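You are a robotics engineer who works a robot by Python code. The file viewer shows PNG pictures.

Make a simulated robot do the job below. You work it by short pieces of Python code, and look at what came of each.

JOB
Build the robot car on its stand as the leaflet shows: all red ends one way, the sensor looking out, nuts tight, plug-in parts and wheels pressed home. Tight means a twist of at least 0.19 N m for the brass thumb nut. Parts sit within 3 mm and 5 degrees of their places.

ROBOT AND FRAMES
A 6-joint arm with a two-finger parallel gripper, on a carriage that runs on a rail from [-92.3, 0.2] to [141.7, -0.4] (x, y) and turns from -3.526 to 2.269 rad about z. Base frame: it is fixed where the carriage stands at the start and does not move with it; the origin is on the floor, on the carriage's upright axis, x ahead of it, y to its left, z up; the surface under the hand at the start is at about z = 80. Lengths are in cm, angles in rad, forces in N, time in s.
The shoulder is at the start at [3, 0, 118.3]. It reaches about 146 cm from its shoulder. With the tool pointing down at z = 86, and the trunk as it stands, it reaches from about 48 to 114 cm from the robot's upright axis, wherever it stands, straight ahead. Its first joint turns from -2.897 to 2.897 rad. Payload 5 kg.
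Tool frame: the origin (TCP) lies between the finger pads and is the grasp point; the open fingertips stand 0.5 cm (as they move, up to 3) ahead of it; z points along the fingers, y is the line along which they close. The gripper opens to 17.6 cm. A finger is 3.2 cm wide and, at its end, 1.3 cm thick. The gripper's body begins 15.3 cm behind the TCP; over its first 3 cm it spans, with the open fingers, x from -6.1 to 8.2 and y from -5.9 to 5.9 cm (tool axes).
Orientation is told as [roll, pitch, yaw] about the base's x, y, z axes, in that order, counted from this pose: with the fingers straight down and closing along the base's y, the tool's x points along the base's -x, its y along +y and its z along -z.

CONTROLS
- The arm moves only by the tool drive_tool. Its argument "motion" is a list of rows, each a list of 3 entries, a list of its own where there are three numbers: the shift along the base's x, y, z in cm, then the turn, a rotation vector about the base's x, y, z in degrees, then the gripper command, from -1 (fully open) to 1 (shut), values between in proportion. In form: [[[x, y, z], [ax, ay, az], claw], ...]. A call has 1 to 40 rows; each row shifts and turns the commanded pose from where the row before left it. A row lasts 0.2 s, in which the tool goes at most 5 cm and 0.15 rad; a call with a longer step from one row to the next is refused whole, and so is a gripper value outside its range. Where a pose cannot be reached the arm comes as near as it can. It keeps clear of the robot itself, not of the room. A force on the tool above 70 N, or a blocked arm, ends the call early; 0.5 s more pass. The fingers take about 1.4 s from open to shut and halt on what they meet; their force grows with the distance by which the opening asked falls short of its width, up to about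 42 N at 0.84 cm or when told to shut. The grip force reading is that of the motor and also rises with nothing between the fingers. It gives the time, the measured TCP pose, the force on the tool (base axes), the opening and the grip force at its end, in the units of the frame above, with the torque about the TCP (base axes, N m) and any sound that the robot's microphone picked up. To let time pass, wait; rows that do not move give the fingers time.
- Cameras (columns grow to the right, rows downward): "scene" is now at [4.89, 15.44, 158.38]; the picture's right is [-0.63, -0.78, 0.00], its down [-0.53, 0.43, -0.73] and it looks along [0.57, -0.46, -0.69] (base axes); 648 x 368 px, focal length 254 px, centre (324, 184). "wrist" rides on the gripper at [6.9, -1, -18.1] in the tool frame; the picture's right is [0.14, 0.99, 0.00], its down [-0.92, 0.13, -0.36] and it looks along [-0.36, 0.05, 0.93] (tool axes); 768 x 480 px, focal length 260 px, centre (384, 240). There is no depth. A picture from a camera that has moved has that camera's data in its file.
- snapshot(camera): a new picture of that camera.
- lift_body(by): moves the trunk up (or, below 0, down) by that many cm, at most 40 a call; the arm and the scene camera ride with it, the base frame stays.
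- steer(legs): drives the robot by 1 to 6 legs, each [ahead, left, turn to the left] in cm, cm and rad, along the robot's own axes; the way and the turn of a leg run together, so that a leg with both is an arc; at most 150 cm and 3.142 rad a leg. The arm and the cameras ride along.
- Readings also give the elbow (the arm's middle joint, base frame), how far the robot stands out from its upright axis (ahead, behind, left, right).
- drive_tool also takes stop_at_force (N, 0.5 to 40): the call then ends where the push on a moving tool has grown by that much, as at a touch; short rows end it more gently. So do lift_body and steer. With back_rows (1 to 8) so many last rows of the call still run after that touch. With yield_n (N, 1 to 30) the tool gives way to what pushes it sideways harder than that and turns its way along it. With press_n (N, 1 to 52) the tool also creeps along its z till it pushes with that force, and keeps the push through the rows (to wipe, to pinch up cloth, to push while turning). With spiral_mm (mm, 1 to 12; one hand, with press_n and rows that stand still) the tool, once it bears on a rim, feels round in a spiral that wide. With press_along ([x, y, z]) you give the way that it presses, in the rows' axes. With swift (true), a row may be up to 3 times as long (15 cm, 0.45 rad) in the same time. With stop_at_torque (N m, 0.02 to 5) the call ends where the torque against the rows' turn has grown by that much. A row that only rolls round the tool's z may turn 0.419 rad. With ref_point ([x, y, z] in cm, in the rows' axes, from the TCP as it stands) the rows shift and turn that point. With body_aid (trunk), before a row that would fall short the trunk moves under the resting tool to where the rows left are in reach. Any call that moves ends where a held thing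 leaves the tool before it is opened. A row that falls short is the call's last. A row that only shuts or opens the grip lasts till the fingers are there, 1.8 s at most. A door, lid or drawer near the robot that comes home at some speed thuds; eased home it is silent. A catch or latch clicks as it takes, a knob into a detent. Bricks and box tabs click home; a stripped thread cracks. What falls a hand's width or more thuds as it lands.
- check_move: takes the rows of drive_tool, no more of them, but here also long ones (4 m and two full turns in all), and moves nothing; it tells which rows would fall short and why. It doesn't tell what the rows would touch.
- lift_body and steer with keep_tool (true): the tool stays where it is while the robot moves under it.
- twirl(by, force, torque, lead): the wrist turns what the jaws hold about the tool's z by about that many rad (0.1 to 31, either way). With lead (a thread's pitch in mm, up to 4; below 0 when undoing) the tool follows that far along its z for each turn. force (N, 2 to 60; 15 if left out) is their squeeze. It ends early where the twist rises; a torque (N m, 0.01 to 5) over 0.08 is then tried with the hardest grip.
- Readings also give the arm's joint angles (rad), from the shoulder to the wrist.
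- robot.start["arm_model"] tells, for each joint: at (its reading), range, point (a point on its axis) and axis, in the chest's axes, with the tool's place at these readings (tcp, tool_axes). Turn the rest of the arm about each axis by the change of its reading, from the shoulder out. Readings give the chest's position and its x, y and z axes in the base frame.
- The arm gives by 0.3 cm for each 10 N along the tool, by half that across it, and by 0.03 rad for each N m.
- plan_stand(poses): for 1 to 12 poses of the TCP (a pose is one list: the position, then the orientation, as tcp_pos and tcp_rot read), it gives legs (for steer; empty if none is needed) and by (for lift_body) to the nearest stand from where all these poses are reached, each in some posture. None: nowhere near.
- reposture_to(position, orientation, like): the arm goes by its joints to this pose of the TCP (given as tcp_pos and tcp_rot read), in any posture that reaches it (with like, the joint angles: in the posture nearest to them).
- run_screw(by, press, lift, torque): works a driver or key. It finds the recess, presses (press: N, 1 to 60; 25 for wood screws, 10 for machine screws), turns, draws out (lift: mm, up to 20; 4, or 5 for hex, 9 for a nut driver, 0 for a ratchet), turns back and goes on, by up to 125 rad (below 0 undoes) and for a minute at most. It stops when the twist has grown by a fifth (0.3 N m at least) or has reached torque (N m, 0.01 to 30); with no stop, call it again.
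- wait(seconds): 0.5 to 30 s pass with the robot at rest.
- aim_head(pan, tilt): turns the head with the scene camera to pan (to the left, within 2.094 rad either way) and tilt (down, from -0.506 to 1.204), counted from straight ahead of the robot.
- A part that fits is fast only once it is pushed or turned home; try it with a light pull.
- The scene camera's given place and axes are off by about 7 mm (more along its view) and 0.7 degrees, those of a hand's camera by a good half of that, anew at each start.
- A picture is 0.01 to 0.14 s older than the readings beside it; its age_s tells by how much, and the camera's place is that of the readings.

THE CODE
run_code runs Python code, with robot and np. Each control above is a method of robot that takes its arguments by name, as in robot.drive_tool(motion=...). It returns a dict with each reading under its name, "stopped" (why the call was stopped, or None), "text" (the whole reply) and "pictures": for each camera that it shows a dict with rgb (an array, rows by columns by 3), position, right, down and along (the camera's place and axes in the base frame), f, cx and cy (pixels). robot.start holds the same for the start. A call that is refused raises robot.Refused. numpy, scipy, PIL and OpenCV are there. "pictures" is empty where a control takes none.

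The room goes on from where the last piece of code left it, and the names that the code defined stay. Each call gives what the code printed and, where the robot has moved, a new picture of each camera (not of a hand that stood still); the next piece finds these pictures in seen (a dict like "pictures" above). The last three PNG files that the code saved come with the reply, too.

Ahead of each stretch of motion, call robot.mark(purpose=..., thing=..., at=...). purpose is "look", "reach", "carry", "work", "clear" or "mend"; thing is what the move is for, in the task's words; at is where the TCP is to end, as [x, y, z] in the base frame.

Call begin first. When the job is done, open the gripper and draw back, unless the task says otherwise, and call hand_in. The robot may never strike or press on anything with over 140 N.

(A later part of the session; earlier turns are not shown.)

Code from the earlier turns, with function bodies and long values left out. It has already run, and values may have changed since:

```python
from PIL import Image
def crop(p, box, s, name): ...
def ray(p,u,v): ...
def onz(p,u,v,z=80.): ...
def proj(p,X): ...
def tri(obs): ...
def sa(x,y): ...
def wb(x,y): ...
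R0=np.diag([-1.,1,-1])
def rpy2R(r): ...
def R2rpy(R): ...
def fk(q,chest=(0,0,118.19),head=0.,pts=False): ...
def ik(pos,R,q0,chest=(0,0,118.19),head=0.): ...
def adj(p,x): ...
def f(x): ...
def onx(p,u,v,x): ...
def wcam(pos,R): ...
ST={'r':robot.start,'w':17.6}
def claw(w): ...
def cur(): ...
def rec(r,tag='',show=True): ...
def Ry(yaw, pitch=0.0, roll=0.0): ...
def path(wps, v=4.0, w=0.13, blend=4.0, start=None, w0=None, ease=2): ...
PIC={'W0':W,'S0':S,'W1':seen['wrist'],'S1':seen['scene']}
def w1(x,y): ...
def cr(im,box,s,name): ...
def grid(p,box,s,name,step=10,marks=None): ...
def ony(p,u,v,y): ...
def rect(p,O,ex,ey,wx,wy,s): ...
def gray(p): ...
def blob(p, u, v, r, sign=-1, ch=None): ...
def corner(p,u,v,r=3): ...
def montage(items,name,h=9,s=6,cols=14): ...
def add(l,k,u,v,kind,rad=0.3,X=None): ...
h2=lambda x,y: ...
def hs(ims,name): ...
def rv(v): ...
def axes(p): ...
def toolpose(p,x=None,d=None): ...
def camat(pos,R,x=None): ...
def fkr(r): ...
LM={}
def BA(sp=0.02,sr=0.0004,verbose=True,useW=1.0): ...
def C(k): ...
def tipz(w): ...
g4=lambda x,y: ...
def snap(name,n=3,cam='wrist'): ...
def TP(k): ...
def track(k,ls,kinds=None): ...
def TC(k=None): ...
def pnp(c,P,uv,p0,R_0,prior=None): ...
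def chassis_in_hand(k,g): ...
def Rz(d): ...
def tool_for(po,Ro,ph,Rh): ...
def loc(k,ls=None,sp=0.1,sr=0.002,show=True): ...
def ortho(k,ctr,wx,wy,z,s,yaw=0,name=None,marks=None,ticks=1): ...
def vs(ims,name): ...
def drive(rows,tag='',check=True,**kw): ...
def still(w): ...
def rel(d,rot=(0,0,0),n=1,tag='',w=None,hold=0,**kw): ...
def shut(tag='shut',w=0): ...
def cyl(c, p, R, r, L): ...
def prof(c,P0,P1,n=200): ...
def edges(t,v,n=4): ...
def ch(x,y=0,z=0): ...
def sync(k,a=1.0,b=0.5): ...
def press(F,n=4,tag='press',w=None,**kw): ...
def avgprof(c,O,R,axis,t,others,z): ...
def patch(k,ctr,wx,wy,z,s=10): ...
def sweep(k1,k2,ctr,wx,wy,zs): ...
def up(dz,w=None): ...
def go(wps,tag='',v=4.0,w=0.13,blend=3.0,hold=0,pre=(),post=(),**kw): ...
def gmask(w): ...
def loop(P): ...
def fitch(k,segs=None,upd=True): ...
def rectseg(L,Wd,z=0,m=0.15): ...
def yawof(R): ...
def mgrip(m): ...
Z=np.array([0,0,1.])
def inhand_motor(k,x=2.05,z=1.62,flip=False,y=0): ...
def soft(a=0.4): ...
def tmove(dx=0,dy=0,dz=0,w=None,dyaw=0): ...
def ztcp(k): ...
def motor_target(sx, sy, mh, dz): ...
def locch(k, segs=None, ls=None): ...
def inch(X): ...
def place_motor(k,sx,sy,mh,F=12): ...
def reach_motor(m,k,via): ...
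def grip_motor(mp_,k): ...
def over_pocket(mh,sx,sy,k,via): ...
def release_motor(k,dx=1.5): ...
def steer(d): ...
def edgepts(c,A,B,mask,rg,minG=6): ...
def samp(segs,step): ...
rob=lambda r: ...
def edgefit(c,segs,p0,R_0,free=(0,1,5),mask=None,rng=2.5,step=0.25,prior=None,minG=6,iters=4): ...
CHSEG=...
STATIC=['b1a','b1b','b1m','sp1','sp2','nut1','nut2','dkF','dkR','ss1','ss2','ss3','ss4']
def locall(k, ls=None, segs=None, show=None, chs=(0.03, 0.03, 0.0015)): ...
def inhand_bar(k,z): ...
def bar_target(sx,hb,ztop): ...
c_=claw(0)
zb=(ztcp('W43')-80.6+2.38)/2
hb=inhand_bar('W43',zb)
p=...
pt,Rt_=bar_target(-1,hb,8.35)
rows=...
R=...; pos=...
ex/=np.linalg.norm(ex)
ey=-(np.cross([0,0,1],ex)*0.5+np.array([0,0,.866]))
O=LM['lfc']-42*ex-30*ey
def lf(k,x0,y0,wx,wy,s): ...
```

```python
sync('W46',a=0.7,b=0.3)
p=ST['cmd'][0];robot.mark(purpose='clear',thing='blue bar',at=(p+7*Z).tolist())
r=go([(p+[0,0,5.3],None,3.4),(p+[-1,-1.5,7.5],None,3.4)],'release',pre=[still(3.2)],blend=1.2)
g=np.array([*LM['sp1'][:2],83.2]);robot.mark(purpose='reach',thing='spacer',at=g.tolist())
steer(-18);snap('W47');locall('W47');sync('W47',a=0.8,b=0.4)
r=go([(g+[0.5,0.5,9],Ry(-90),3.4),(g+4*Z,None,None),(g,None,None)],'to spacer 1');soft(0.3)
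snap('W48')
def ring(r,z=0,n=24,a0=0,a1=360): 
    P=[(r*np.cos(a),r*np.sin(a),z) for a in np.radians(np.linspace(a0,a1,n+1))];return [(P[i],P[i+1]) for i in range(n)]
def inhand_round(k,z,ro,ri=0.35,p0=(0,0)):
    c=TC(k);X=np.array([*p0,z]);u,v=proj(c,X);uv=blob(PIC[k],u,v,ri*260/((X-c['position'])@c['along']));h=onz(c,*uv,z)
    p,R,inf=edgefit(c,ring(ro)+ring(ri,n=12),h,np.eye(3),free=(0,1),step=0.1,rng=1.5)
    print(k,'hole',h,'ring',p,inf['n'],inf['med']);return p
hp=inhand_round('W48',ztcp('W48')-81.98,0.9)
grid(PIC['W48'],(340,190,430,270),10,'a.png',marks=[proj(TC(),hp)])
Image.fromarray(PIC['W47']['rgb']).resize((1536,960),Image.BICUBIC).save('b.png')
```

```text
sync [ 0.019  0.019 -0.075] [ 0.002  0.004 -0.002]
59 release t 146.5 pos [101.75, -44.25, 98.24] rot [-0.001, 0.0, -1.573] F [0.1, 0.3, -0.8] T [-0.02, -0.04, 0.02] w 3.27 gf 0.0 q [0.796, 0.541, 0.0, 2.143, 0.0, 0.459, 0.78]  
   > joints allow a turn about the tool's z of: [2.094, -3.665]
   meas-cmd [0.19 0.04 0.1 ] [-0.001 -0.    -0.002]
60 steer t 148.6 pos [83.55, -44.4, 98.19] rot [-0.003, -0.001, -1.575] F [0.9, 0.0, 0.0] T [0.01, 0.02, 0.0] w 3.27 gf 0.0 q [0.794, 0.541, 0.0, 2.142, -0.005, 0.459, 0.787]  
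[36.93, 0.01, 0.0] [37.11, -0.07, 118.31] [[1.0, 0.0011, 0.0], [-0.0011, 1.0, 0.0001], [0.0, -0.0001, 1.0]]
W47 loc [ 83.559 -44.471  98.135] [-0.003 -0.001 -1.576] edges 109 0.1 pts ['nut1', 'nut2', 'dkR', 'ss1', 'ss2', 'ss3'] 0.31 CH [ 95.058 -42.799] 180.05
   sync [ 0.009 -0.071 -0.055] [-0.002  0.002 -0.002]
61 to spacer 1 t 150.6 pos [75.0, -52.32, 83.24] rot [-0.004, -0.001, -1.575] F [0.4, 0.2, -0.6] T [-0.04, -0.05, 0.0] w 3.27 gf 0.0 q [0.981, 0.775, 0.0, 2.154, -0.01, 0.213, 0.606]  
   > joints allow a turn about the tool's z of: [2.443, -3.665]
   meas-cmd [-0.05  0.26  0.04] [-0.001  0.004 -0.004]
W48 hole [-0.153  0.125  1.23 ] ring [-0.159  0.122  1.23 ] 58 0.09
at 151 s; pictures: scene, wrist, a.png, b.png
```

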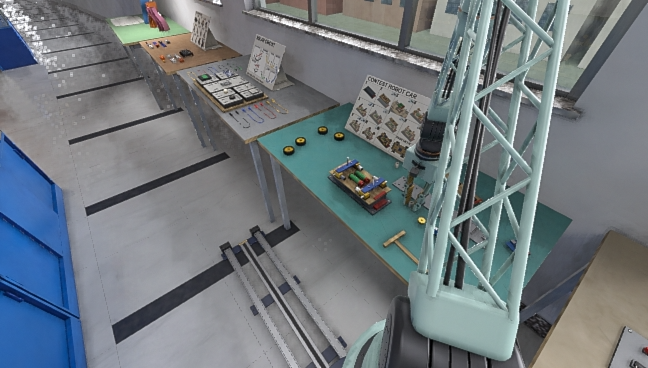

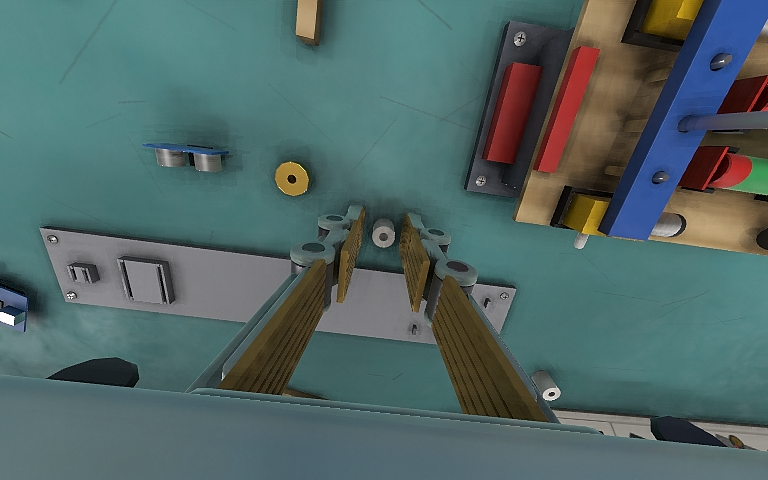

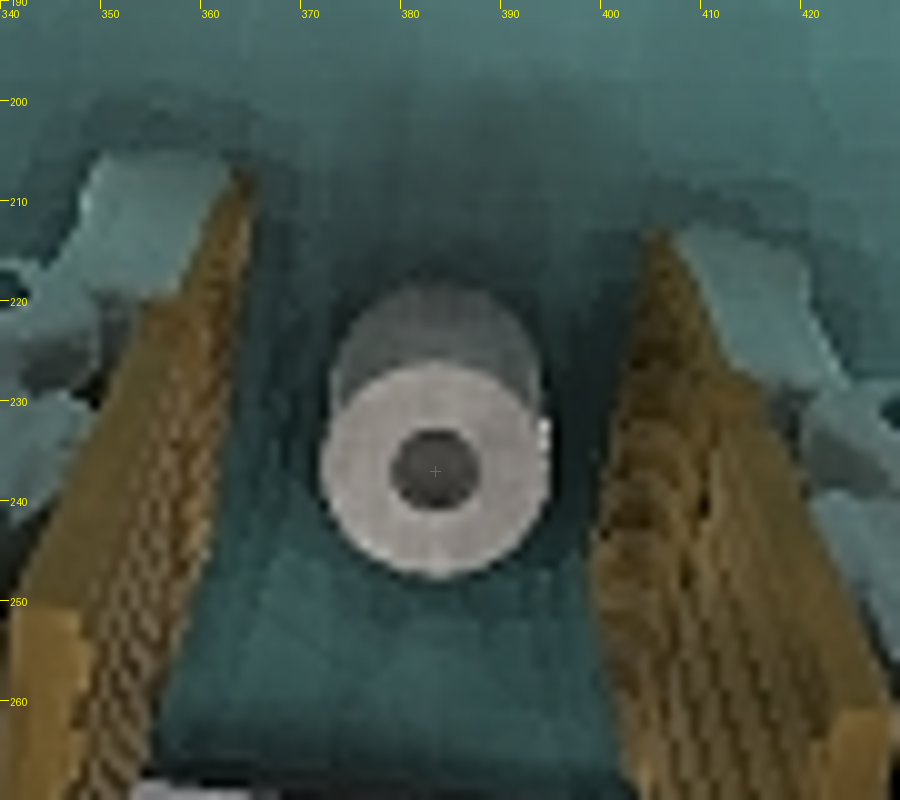

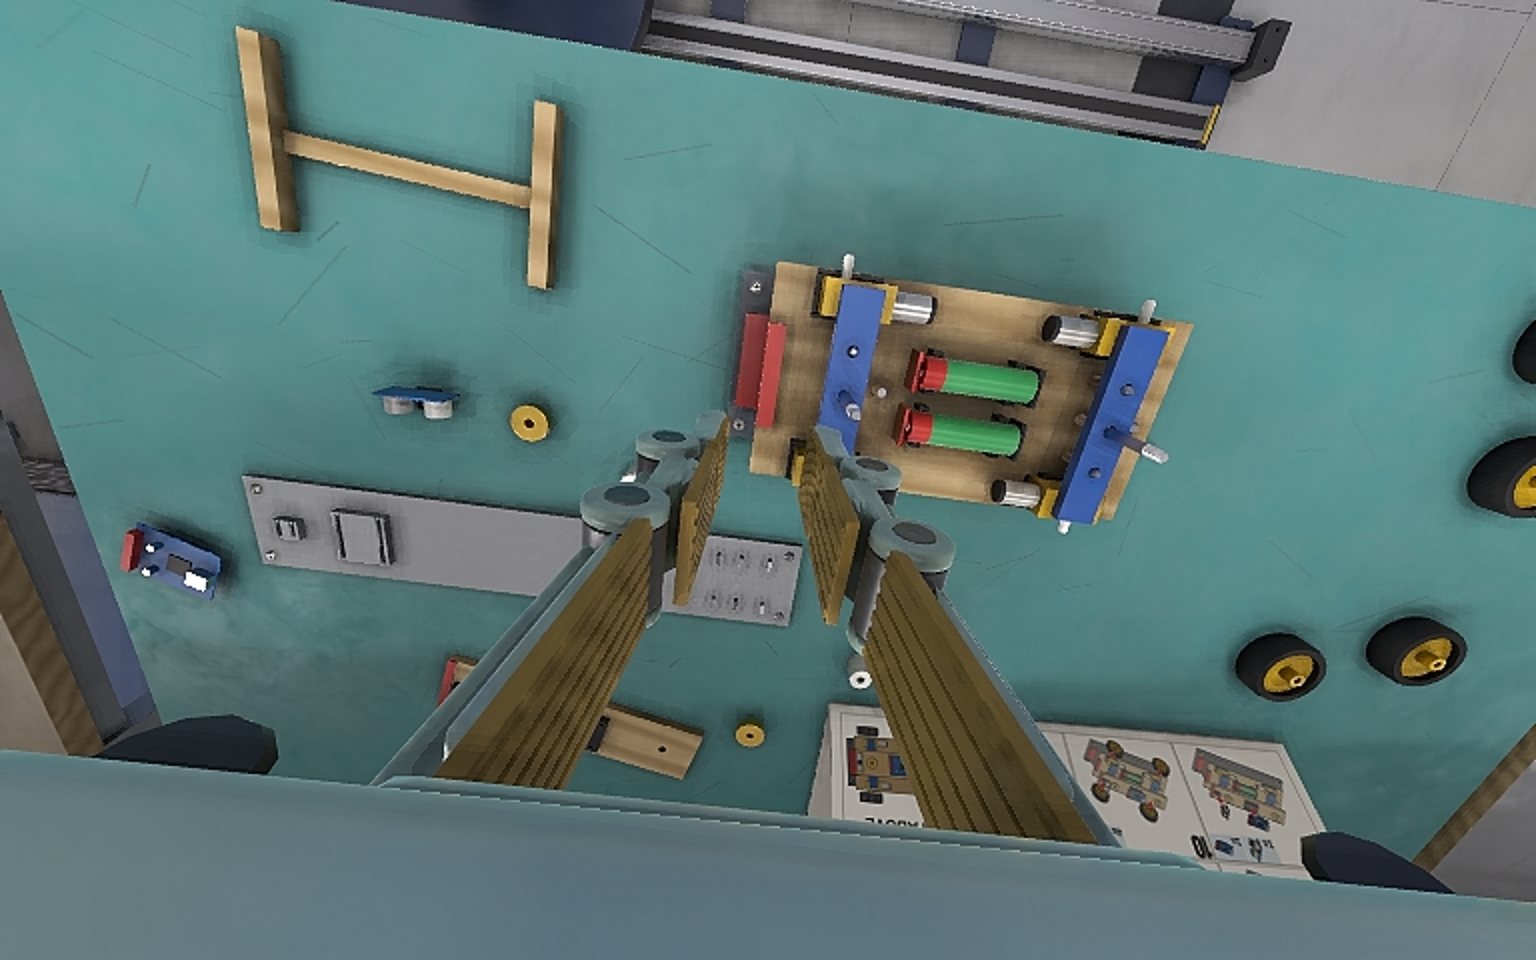

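```python
def grip_round(hp,k,ztop,ro,tag):
    r=drive([tmove(hp[0],hp[1],0,2*ro+0.8),still(0)],tag);snap(k)
    return inhand_round(k,(ztcp(k)-ztop+hp[2])/2,ro)
def over_stud(hp,H,sx,k,Rt_,via=(),thing='spacer',zfin=3.0,ro=0.9,gap=0.22):
    bot=np.array(hp)+[0,0,H]
    tgt=lambda z:ch(7.5*sx,0,z)-Rt_@bot
    robot.mark(purpose='carry',thing=thing,at=tgt(zfin).tolist())
    p=ST['cmd'][0];pt=tgt(7.33+1.1)
    r=go([(p+[0,0,9],None,None)]+list(via)+[(pt+2*Z,Rt_,None),(pt,None,None)],'over stud',blend=2.5)
    snap(k);pos,R=locall(k);print('  bottom in chassis',inch(pos+R@bot))
    sync(k,a=0.75,b=0.4)
    r=go([(tgt(7.33+gap),Rt_,None)],'trim',v=0.3,stop_at_force=5)
    snap(k+'b');pos,R=locall(k+'b');e=inch(pos+R@bot);print('  bottom in chassis',e)
    h2_=inhand_round(k+'b',hp[2],ro)
    grid(PIC[k+'b'],(340,190,430,270),10,'a.png',marks=[proj(C(k+'b'),ch(7.5*sx,0,7.33))])
    return ch(7.5*sx,0,e[2])-(pos+R@bot)
hp=grip_round(hp,'W49',81.98,0.9,'grip spacer 1');STATIC.remove('sp1')
err=over_stud(hp,2.14,1,'W50',Ry(-90),via=[([78,-50,98],None,None)]);print(err)
```

```text
62 grip spacer 1 t 151.3 pos [75.2, -52.67, 83.26] rot [-0.004, -0.001, -1.575] F [0.3, 1.2, -0.8] T [0.01, -0.01, 0.03] w 1.8 gf 41.6 q [0.981, 0.777, 0.0, 2.149, -0.01, 0.218, 0.606]  
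   > joints allow a turn about the tool's z of: [2.443, -3.665]
   meas-cmd [ 0.05 -0.01  0.05] [-0.001  0.004 -0.004]
W49 hole [ 0.002 -0.013  1.236] ring [ 0.038 -0.002  1.236] 53 0.2
63 over stud t 153.8 pos [87.69, -42.87, 97.18] rot [-0.003, -0.001, -1.575] F [-0.5, -0.5, -0.2] T [-0.04, -0.04, -0.03] w 1.8 gf 41.4 q [0.731, 0.572, 0.0, 2.105, -0.003, 0.466, 0.848]  
   > joints allow a turn about the tool's z of: [2.094, -3.84]
   meas-cmd [ 0.13 -0.03  0.12] [-0.001  0.003 -0.004]
W50 loc [ 87.619 -42.852  97.129] [-0.003 -0.    -1.576] edges 92 0.1 pts ['nut1', 'nut2'] 0.03 CH [ 95.059 -42.802] 180.08
  bottom in chassis [7.452 0.002 8.503]
   sync [ 0.059 -0.009  0.073] [-0.     0.003 -0.005]
64 trim t 155.3 pos [87.57, -42.97, 96.17] rot [-0.005, 0.002, -1.569] F [0.3, 0.2, -0.2] T [0.01, 0.03, -0.02] w 1.8 gf 42.2 q [0.733, 0.586, 0.0, 2.108, -0.005, 0.449, 0.84]  
   > joints allow a turn about the tool's z of: [2.094, -3.84]
   meas-cmd [ 0.01 -0.12 -0.01] [0.002 0.005 0.002]
W50b loc [ 87.531 -42.981  96.112] [-0.004  0.001 -1.567] edges 90 0.1 pts ['nut1', 'nut2', 'ss2'] 0.09 CH [ 95.07  -42.812] 180.04
  bottom in chassis [7.554 0.123 7.486]
W50b hole [0.031 0.012 1.236] ring [0.033 0.012 1.236] 56 0.13
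[0.054 0.123 0.   ]
at 155 s; pictures: scene, wrist, a.png
```

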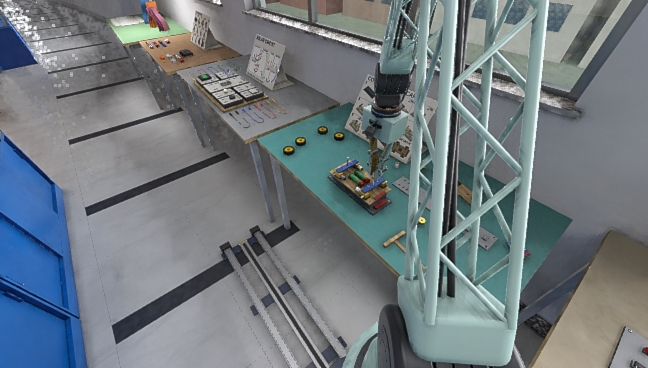

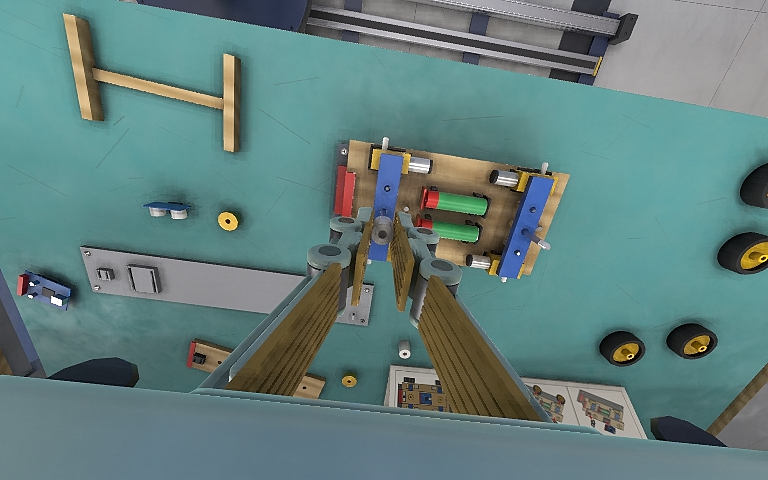

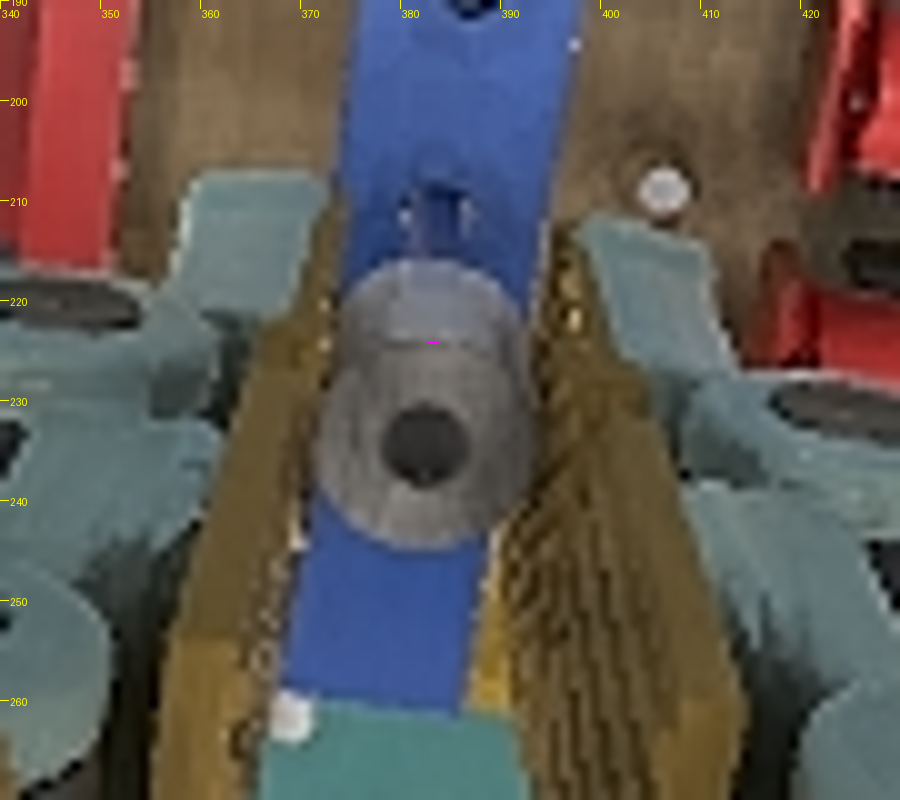

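```python
def slide(err,dist,tag,F=9,a=0.85):
    rows=[[[a*err[0],a*err[1],-0.03],[0,0,0],c_]]+[[[0,0,-0.25],[0,0,0],c_]]*3
    n=max(0,int(np.ceil((dist-0.78-0.3)/0.45)))
    if n: rows+=[[[0,0,-(dist-0.78-0.3)/n],[0,0,0],c_]]*n
    rows+=[[[0,0,-0.25],[0,0,0],c_]]*3
    return drive(rows,tag,stop_at_force=F,yield_n=3)
r=slide(err,4.5,'lower spacer 1')
snap('W51');pos,R=locall('W51');print(inch(pos+R@hp))
grid(PIC['W51'],(330,170,440,290),8,'a.png')
```

```text
65 lower spacer 1 t 158.8 pos [87.68, -42.92, 91.78] rot [-0.005, 0.002, -1.569] F [0.8, 0.4, 0.5] T [0.0, 0.01, 0.01] w 1.8 gf 41.4 q [0.731, 0.649, 0.0, 2.124, -0.005, 0.37, 0.843] STOP stopped in row 15: the force on the tool changed by as much as was asked; the commanded pose now lies on the row's line, as far along as the tool got
   > joints allow a turn about the tool's z of: [2.094, -3.84]
   > stopped in row 15: the force on the tool changed by as much as was asked; the commanded pose now lies on the row's line, as far along as the tool got
   meas-cmd [ 0.07 -0.17  0.  ] [0.002 0.005 0.002]
W51 loc [ 87.564 -42.844  91.724] [-0.004  0.001 -1.568] edges 90 0.09 pts ['nut1'] 0.07 CH [ 95.079 -42.813] 180.02
[ 7.522 -0.011  5.238]
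at 159 s; pictures: scene, wrist, a.png
```

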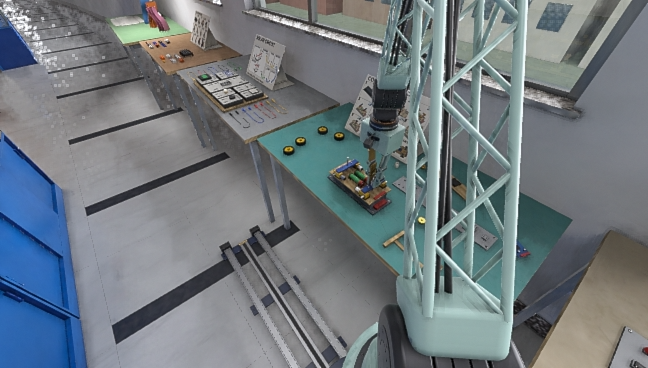

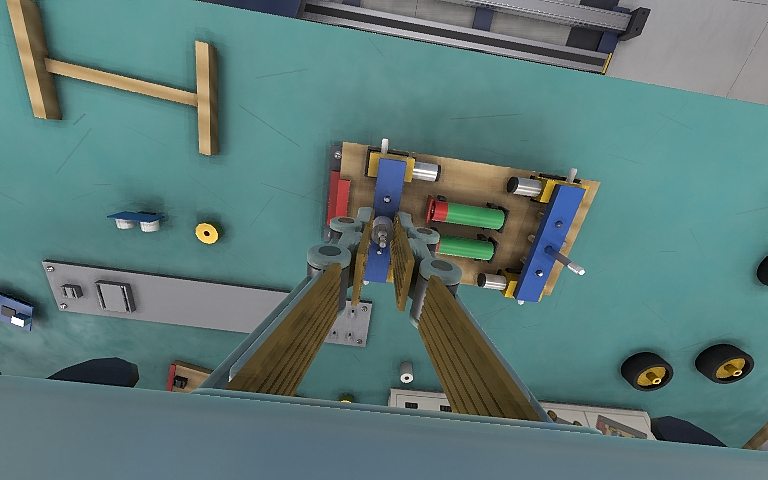

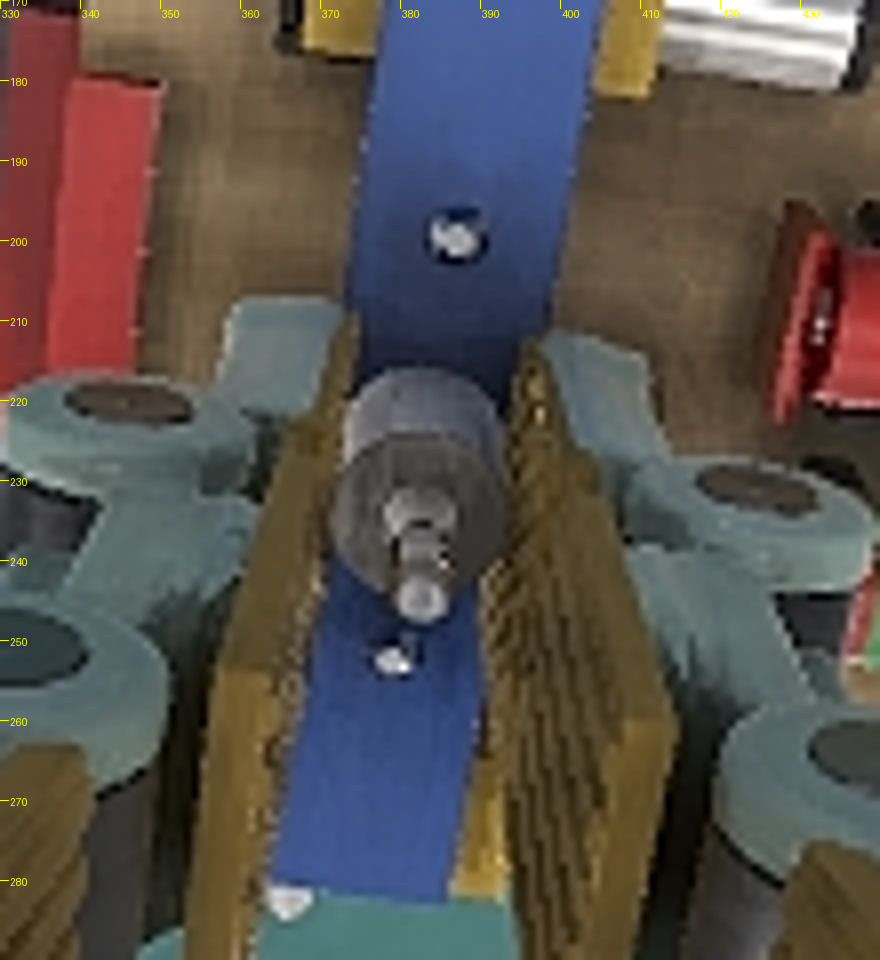

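```python
sync('W51',a=0.7,b=0.3)
p=ST['cmd'][0];robot.mark(purpose='clear',thing='spacer',at=(p+6*Z).tolist())
r=go([(p+[0,0,4.4],None,3.4),(p+[0.5,-2,6.2],None,3.4)],'release',pre=[still(3.0)],blend=1.0);soft(0.3)
g=np.array([*LM['sp2'][:2],83.2]);robot.mark(purpose='reach',thing='spacer',at=g.tolist())
r=go([([92,-60,96],None,None),(g+[0,1,7],Ry(-90),3.4),(g+3*Z,None,None),(g,None,None)],'to spacer 2');soft(0.3)
snap('W52');hp=inhand_round('W52',ztcp('W52')-81.98,0.9)
assert np.hypot(hp[0],hp[1])<0.45
hp=grip_round(hp,'W53',81.98,0.9,'grip spacer 2');STATIC.remove('sp2')
err=over_stud(hp,2.16,-1,'W54',Ry(-90),via=[([99,-54,98.5],None,None)]);print(err)
```

```text
sync [-0.043 -0.099 -0.056] [0.001 0.004 0.003]
66 release t 160.5 pos [88.13, -44.9, 97.86] rot [-0.005, 0.004, -1.569] F [-0.4, 0.3, -0.7] T [0.02, -0.02, -0.03] w 3.35 gf 0.0 q [0.749, 0.579, 0.0, 2.061, -0.002, 0.506, 0.82]  
   > joints allow a turn about the tool's z of: [2.094, -3.84]
   meas-cmd [ 0.05 -0.09 -0.08] [0.004 0.004 0.001]
67 to spacer 2 t 163.0 pos [94.58, -67.37, 83.1] rot [-0.005, 0.004, -1.569] F [0.1, 0.2, -0.1] T [0.01, -0.03, 0.0] w 3.35 gf 0.0 q [0.89, 0.958, 0.0, 1.56, -0.003, 0.628, 0.681]  
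   > joints allow a turn about the tool's z of: [2.269, -3.665]
   meas-cmd [-0.05 -0.02 -0.1 ] [0.004 0.005 0.002]
W52 hole [0.198 0.046 1.086] ring [0.192 0.051 1.086] 57 0.1
68 grip spacer 2 t 163.6 pos [94.66, -67.23, 83.31] rot [-0.005, 0.002, -1.569] F [-0.9, 0.4, 0.5] T [0.03, 0.0, -0.02] w 1.73 gf 41.6 q [0.887, 0.955, 0.0, 1.567, -0.003, 0.623, 0.684]  
   > joints allow a turn about the tool's z of: [2.269, -3.665]
   meas-cmd [-0.   -0.07  0.14] [0.002 0.005 0.002]
W53 hole [-0.078  0.15   1.224] ring [-0.032  0.036  1.224] 51 0.25
69 over stud t 166.5 pos [102.66, -42.71, 97.22] rot [-0.005, 0.004, -1.569] F [0.3, -0.6, 0.0] T [-0.01, -0.02, -0.01] w 1.73 gf 41.4 q [0.599, 0.682, 0.0, 1.829, 0.0, 0.634, 0.97]  
   > joints allow a turn about the tool's z of: [1.92, -3.84]
   meas-cmd [0.12 0.07 0.16] [0.004 0.005 0.002]
W54 loc [102.554 -42.728  97.13 ] [-0.004  0.004 -1.568] edges 82 0.1 pts ['nut1'] 0.05 CH [ 95.085 -42.816] 180.02
  bottom in chassis [-7.492 -0.067  8.495]
   sync [0.011 0.05  0.066] [0.004 0.004 0.003]
70 trim t 168.0 pos [102.54, -42.84, 96.16] rot [-0.005, 0.002, -1.569] F [-0.2, -0.7, -0.5] T [0.07, 0.03, -0.01] w 1.73 gf 41.5 q [0.599, 0.695, 0.0, 1.831, -0.002, 0.62, 0.97]  
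   > joints allow a turn about the tool's z of: [1.92, -3.84]
   meas-cmd [-0.01 -0.06 -0.02] [0.002 0.005 0.002]
W54b loc [102.571 -42.846  96.164] [-0.004  0.001 -1.567] edges 81 0.1 pts ['nut1'] 0.02 CH [ 95.074 -42.812] 180.02
  bottom in chassis [-7.519  0.064  7.529]
W54b hole [-0.045  0.013  1.224] ring [-0.048  0.024  1.224] 55 0.19
[-0.019  0.064  0.   ]
at 168 s; pictures: scene, wrist, a.png
```

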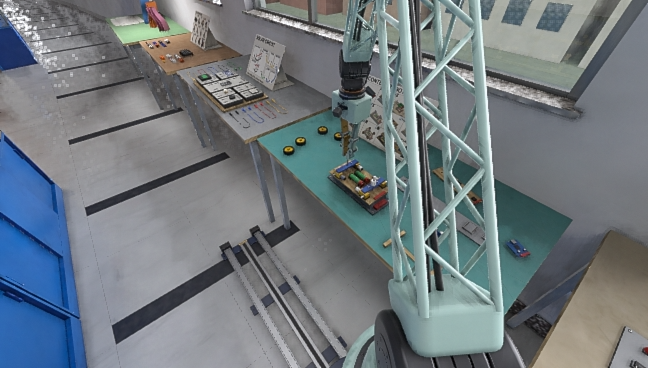

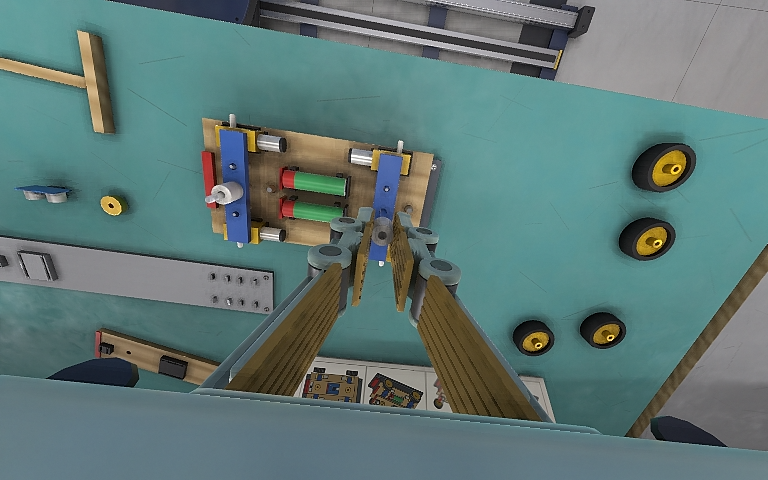

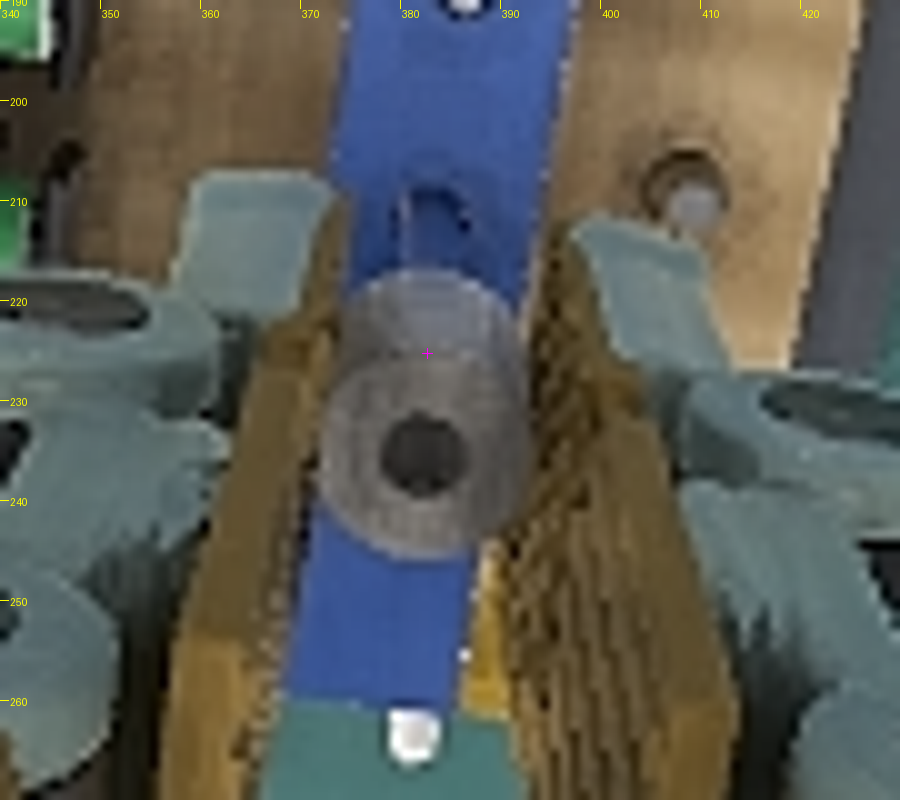

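```python
r=slide(err+[0.015,0.012,0],4.55,'lower spacer 2')
snap('W55');pos,R=locall('W55');print(inch(pos+R@hp))
grid(PIC['W55'],(330,170,440,290),8,'a.png')
e=LM['dkF']-LM['dkR'];yd=np.degrees(np.arctan2(e[1],e[0]));dc=(LM['dkF']+LM['dkR'])/2;print(dc,yd,np.linalg.norm(e))
vs([ortho(k,dc,28,9,80.55,55,yd) for k in ['W3','W12','W0']],'b.png')
```

```text
71 lower spacer 2 t 169.8 pos [102.56, -42.77, 94.79] rot [-0.003, 0.002, -1.569] F [0.0, 0.2, 0.1] T [0.02, -0.01, -0.01] w 1.73 gf 41.6 q [0.599, 0.71, 0.0, 1.838, -0.003, 0.595, 0.972] STOP stopped in row 7: the force on the tool changed by as much as was asked; the commanded pose now lies on the row's line, as far along as the tool got
   > joints allow a turn about the tool's z of: [1.92, -3.84]
   > stopped in row 7: the force on the tool changed by as much as was asked; the commanded pose now lies on the row's line, as far along as the tool got
   meas-cmd [ 0.02 -0.05  0.  ] [0.002 0.003 0.002]
W55 loc [102.543 -42.827  94.782] [-0.003  0.    -1.568] edges 80 0.1 pts ['nut1'] 0.03 CH [ 95.071 -42.822] 180.01
[-7.505  0.038  8.308]
[ 71.33  -77.279  80.536] 165.337875088327 15.012868044300808
at 170 s; pictures: scene, wrist, a.png, b.png
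```

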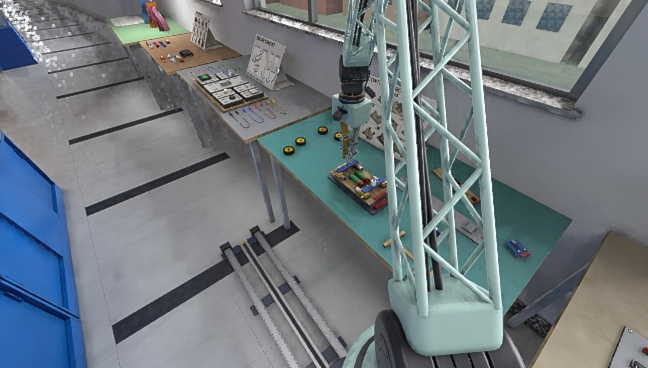

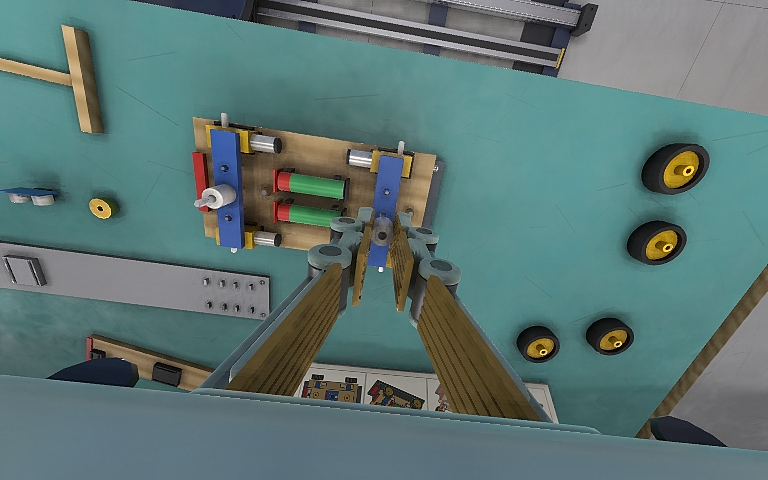

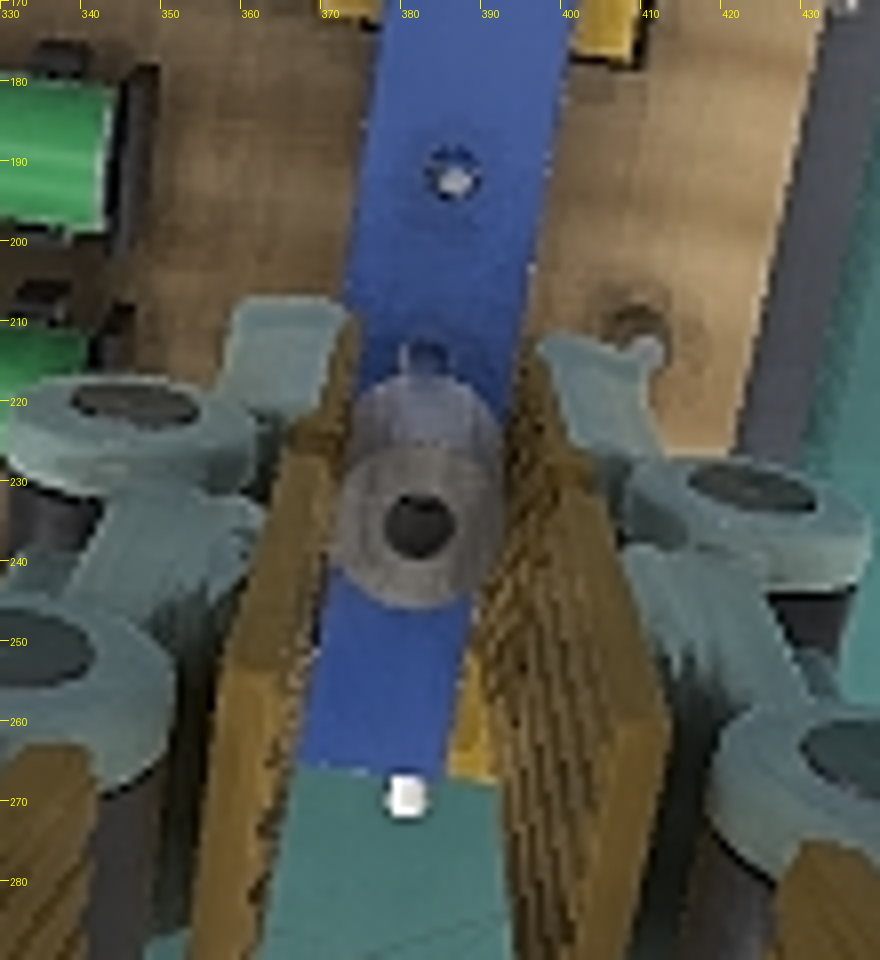

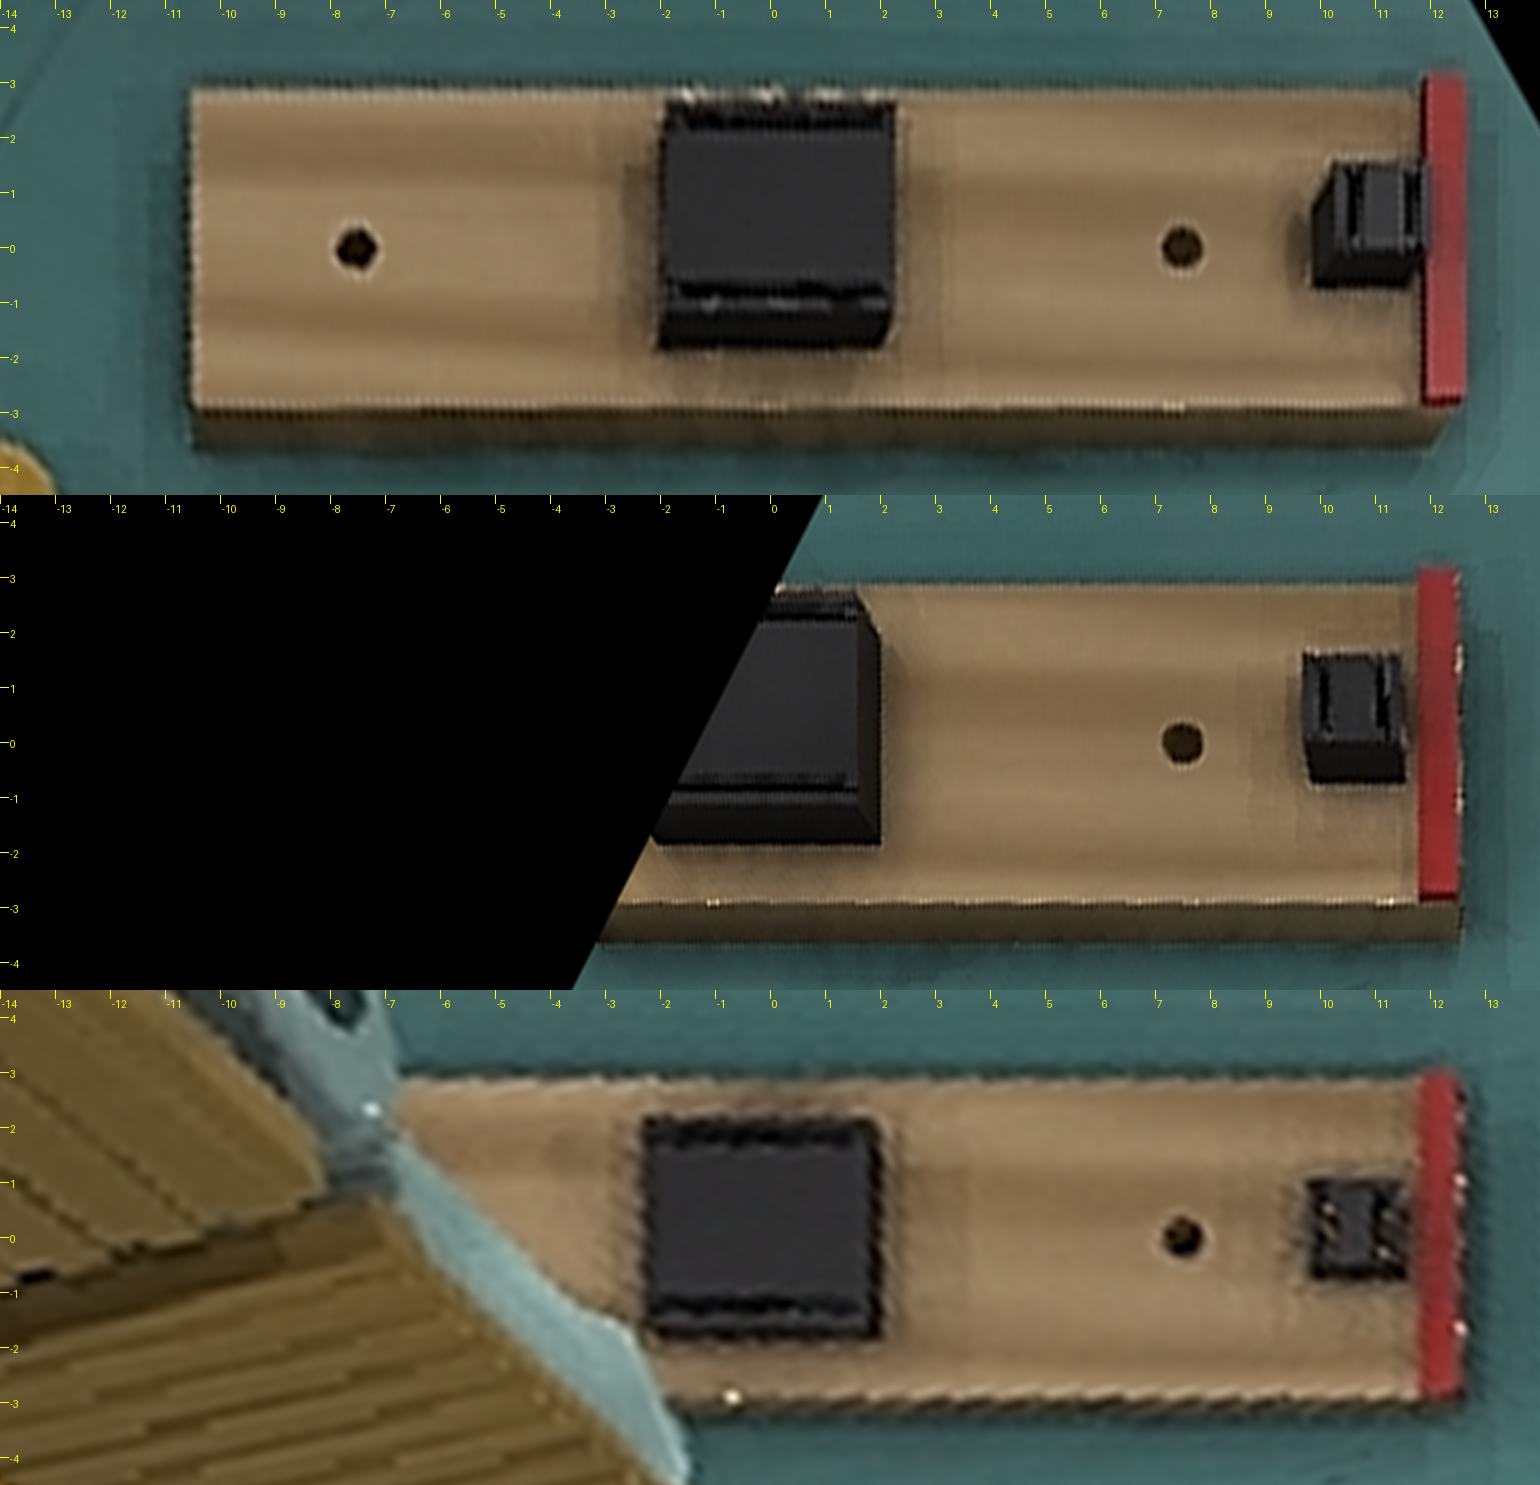

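```python
r=slide(np.array([0,0.045,0]),3.1,'lower spacer 2',F=12)
snap('W56');pos,R=locall('W56');print(inch(pos+R@hp))
grid(PIC['W56'],(330,170,440,290),8,'a.png')
```

```text
72 lower spacer 2 t 172.9 pos [102.58, -42.82, 91.83] rot [-0.005, 0.002, -1.569] F [-0.1, 0.4, 0.9] T [0.01, 0.0, -0.02] w 1.73 gf 41.0 q [0.599, 0.747, 0.0, 1.845, -0.003, 0.552, 0.972] STOP stopped in row 12: the force on the tool changed by as much as was asked; the commanded pose now lies on the row's line, as far along as the tool got
   > joints allow a turn about the tool's z of: [1.92, -4.014]
   > stopped in row 12: the force on the tool changed by as much as was asked; the commanded pose now lies on the row's line, as far along as the tool got
   meas-cmd [ 0.04 -0.14  0.  ] [0.002 0.005 0.002]
W56 loc [102.532 -42.809  91.728] [-0.004  0.002 -1.567] edges 78 0.11 pts ['nut1'] 0.03 CH [ 95.066 -42.821] 179.97
[-7.498  0.014  5.254]
at 173 s; pictures: scene, wrist, a.png
```

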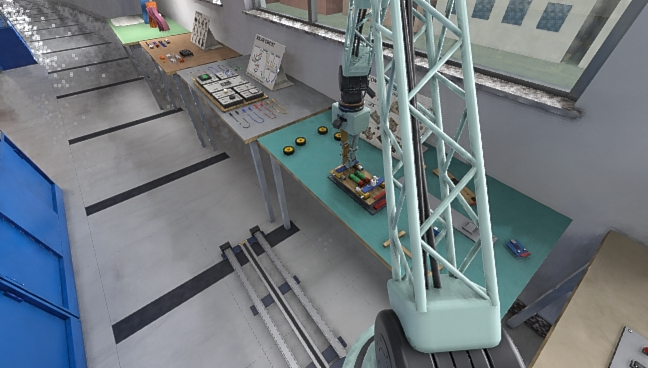

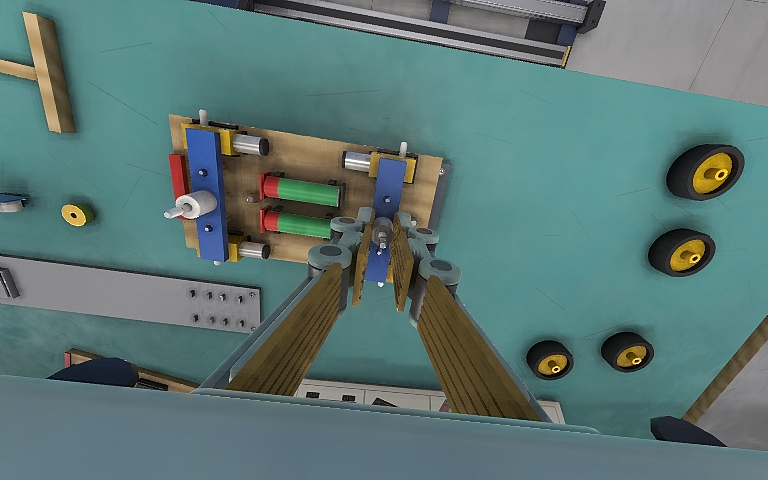

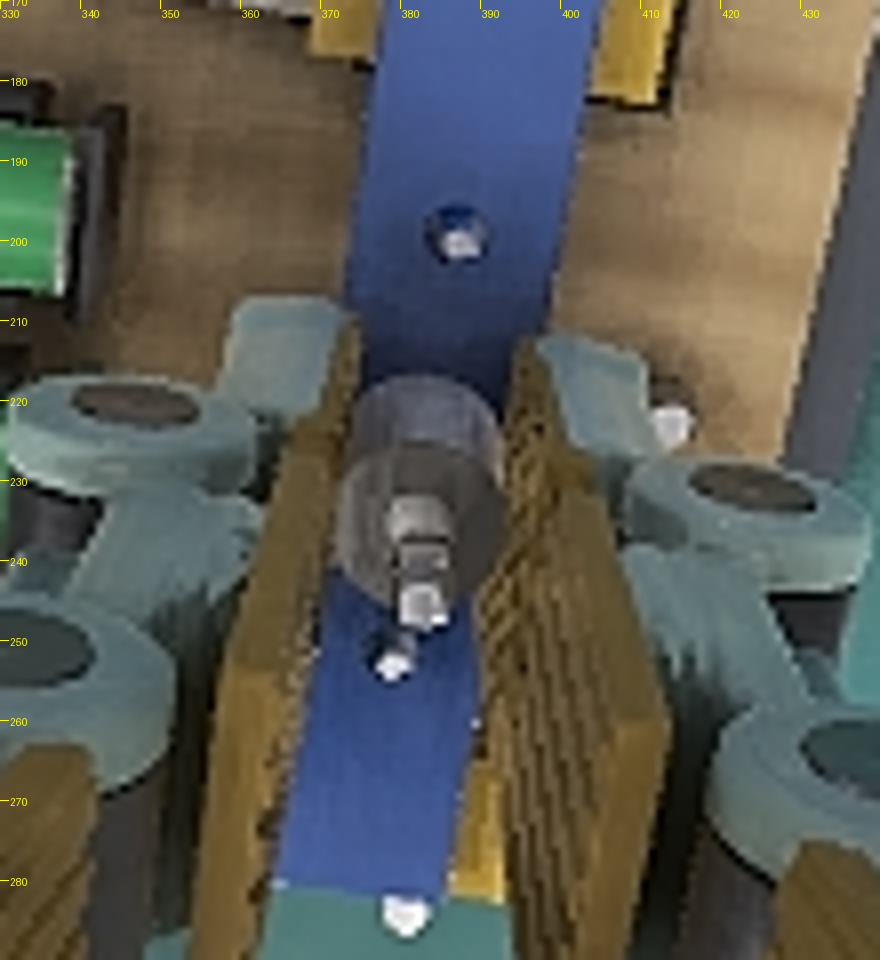

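```python
sync('W56',a=0.7,b=0.3)
p=ST['cmd'][0];robot.mark(purpose='clear',thing='spacer',at=(p+6*Z).tolist())
r=go([(p+[0,0,4.4],None,3.4),(p+[-1,-2,6.2],None,3.6)],'release',pre=[still(3.0)],blend=1.0);soft(0.3)
g=dc+0.4*Rz(yd)[:,0];g[2]=83.2;robot.mark(purpose='reach',thing='upper deck',at=g.tolist())
r=go([([86,-60,97],Ry(-50),6),(g+[1,1,9],Ry(yd-180),7.4),(g+4*Z,None,None),(g,None,None)],'to deck');soft(0.3)
snap('W57')
def inhand_deck(k,z):
    c=TC(k);out=[]
    for X in ([7.1,0,z],[-7.9,0,z]):
        X=np.array(X);u,v=proj(c,X);uv=blob(PIC[k],u,v,.36*260/((X-c['position'])@c['along']));out.append(onz(c,*uv,z))
    out=np.array(out);e=out[0]-out[1];print(k,'holes in hand',np.round(out,3).tolist(),'yaw',round(np.degrees(np.arctan2(e[1],e[0])),2),'span',np.linalg.norm(e));return out
hd=inhand_deck('W57',ztcp('W57')-80.54)
grid(PIC['W57'],(310,50,470,350),5,'a.png',marks=list(proj(TC(),hd)))
```

```text
sync [-0.012 -0.129 -0.102] [0.002 0.004 0.004]
73 release t 174.8 pos [101.53, -44.84, 97.96] rot [0.001, -0.003, -1.566] F [-0.5, -0.4, -0.2] T [-0.02, -0.02, -0.02] w 3.79 gf 0.1 q [0.63, 0.677, 0.0, 1.82, 0.0, 0.642, 0.939]  
   > joints allow a turn about the tool's z of: [1.92, -3.84]
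   meas-cmd [-0.01 -0.07  0.  ] [-0.004 -0.002  0.004]
74 to deck t 178.5 pos [70.84, -77.2, 83.19] rot [-0.004, -0.001, -0.252] F [-0.3, -0.9, 0.7] T [0.01, 0.01, -0.01] w 7.43 gf 0.1 q [1.19, 0.918, 0.0, 1.67, -0.002, 0.55, -0.934]  
   > joints allow a turn about the tool's z of: [3.84, -2.094]
   meas-cmd [-0.1  -0.02 -0.01] [-0.004  0.     0.004]
W57 holes in hand [[6.987, 0.17, 2.691], [-8.051, 0.135, 2.691]] yaw 0.13 span 15.037754157444676
at 178 s; pictures: scene, wrist, a.png
```

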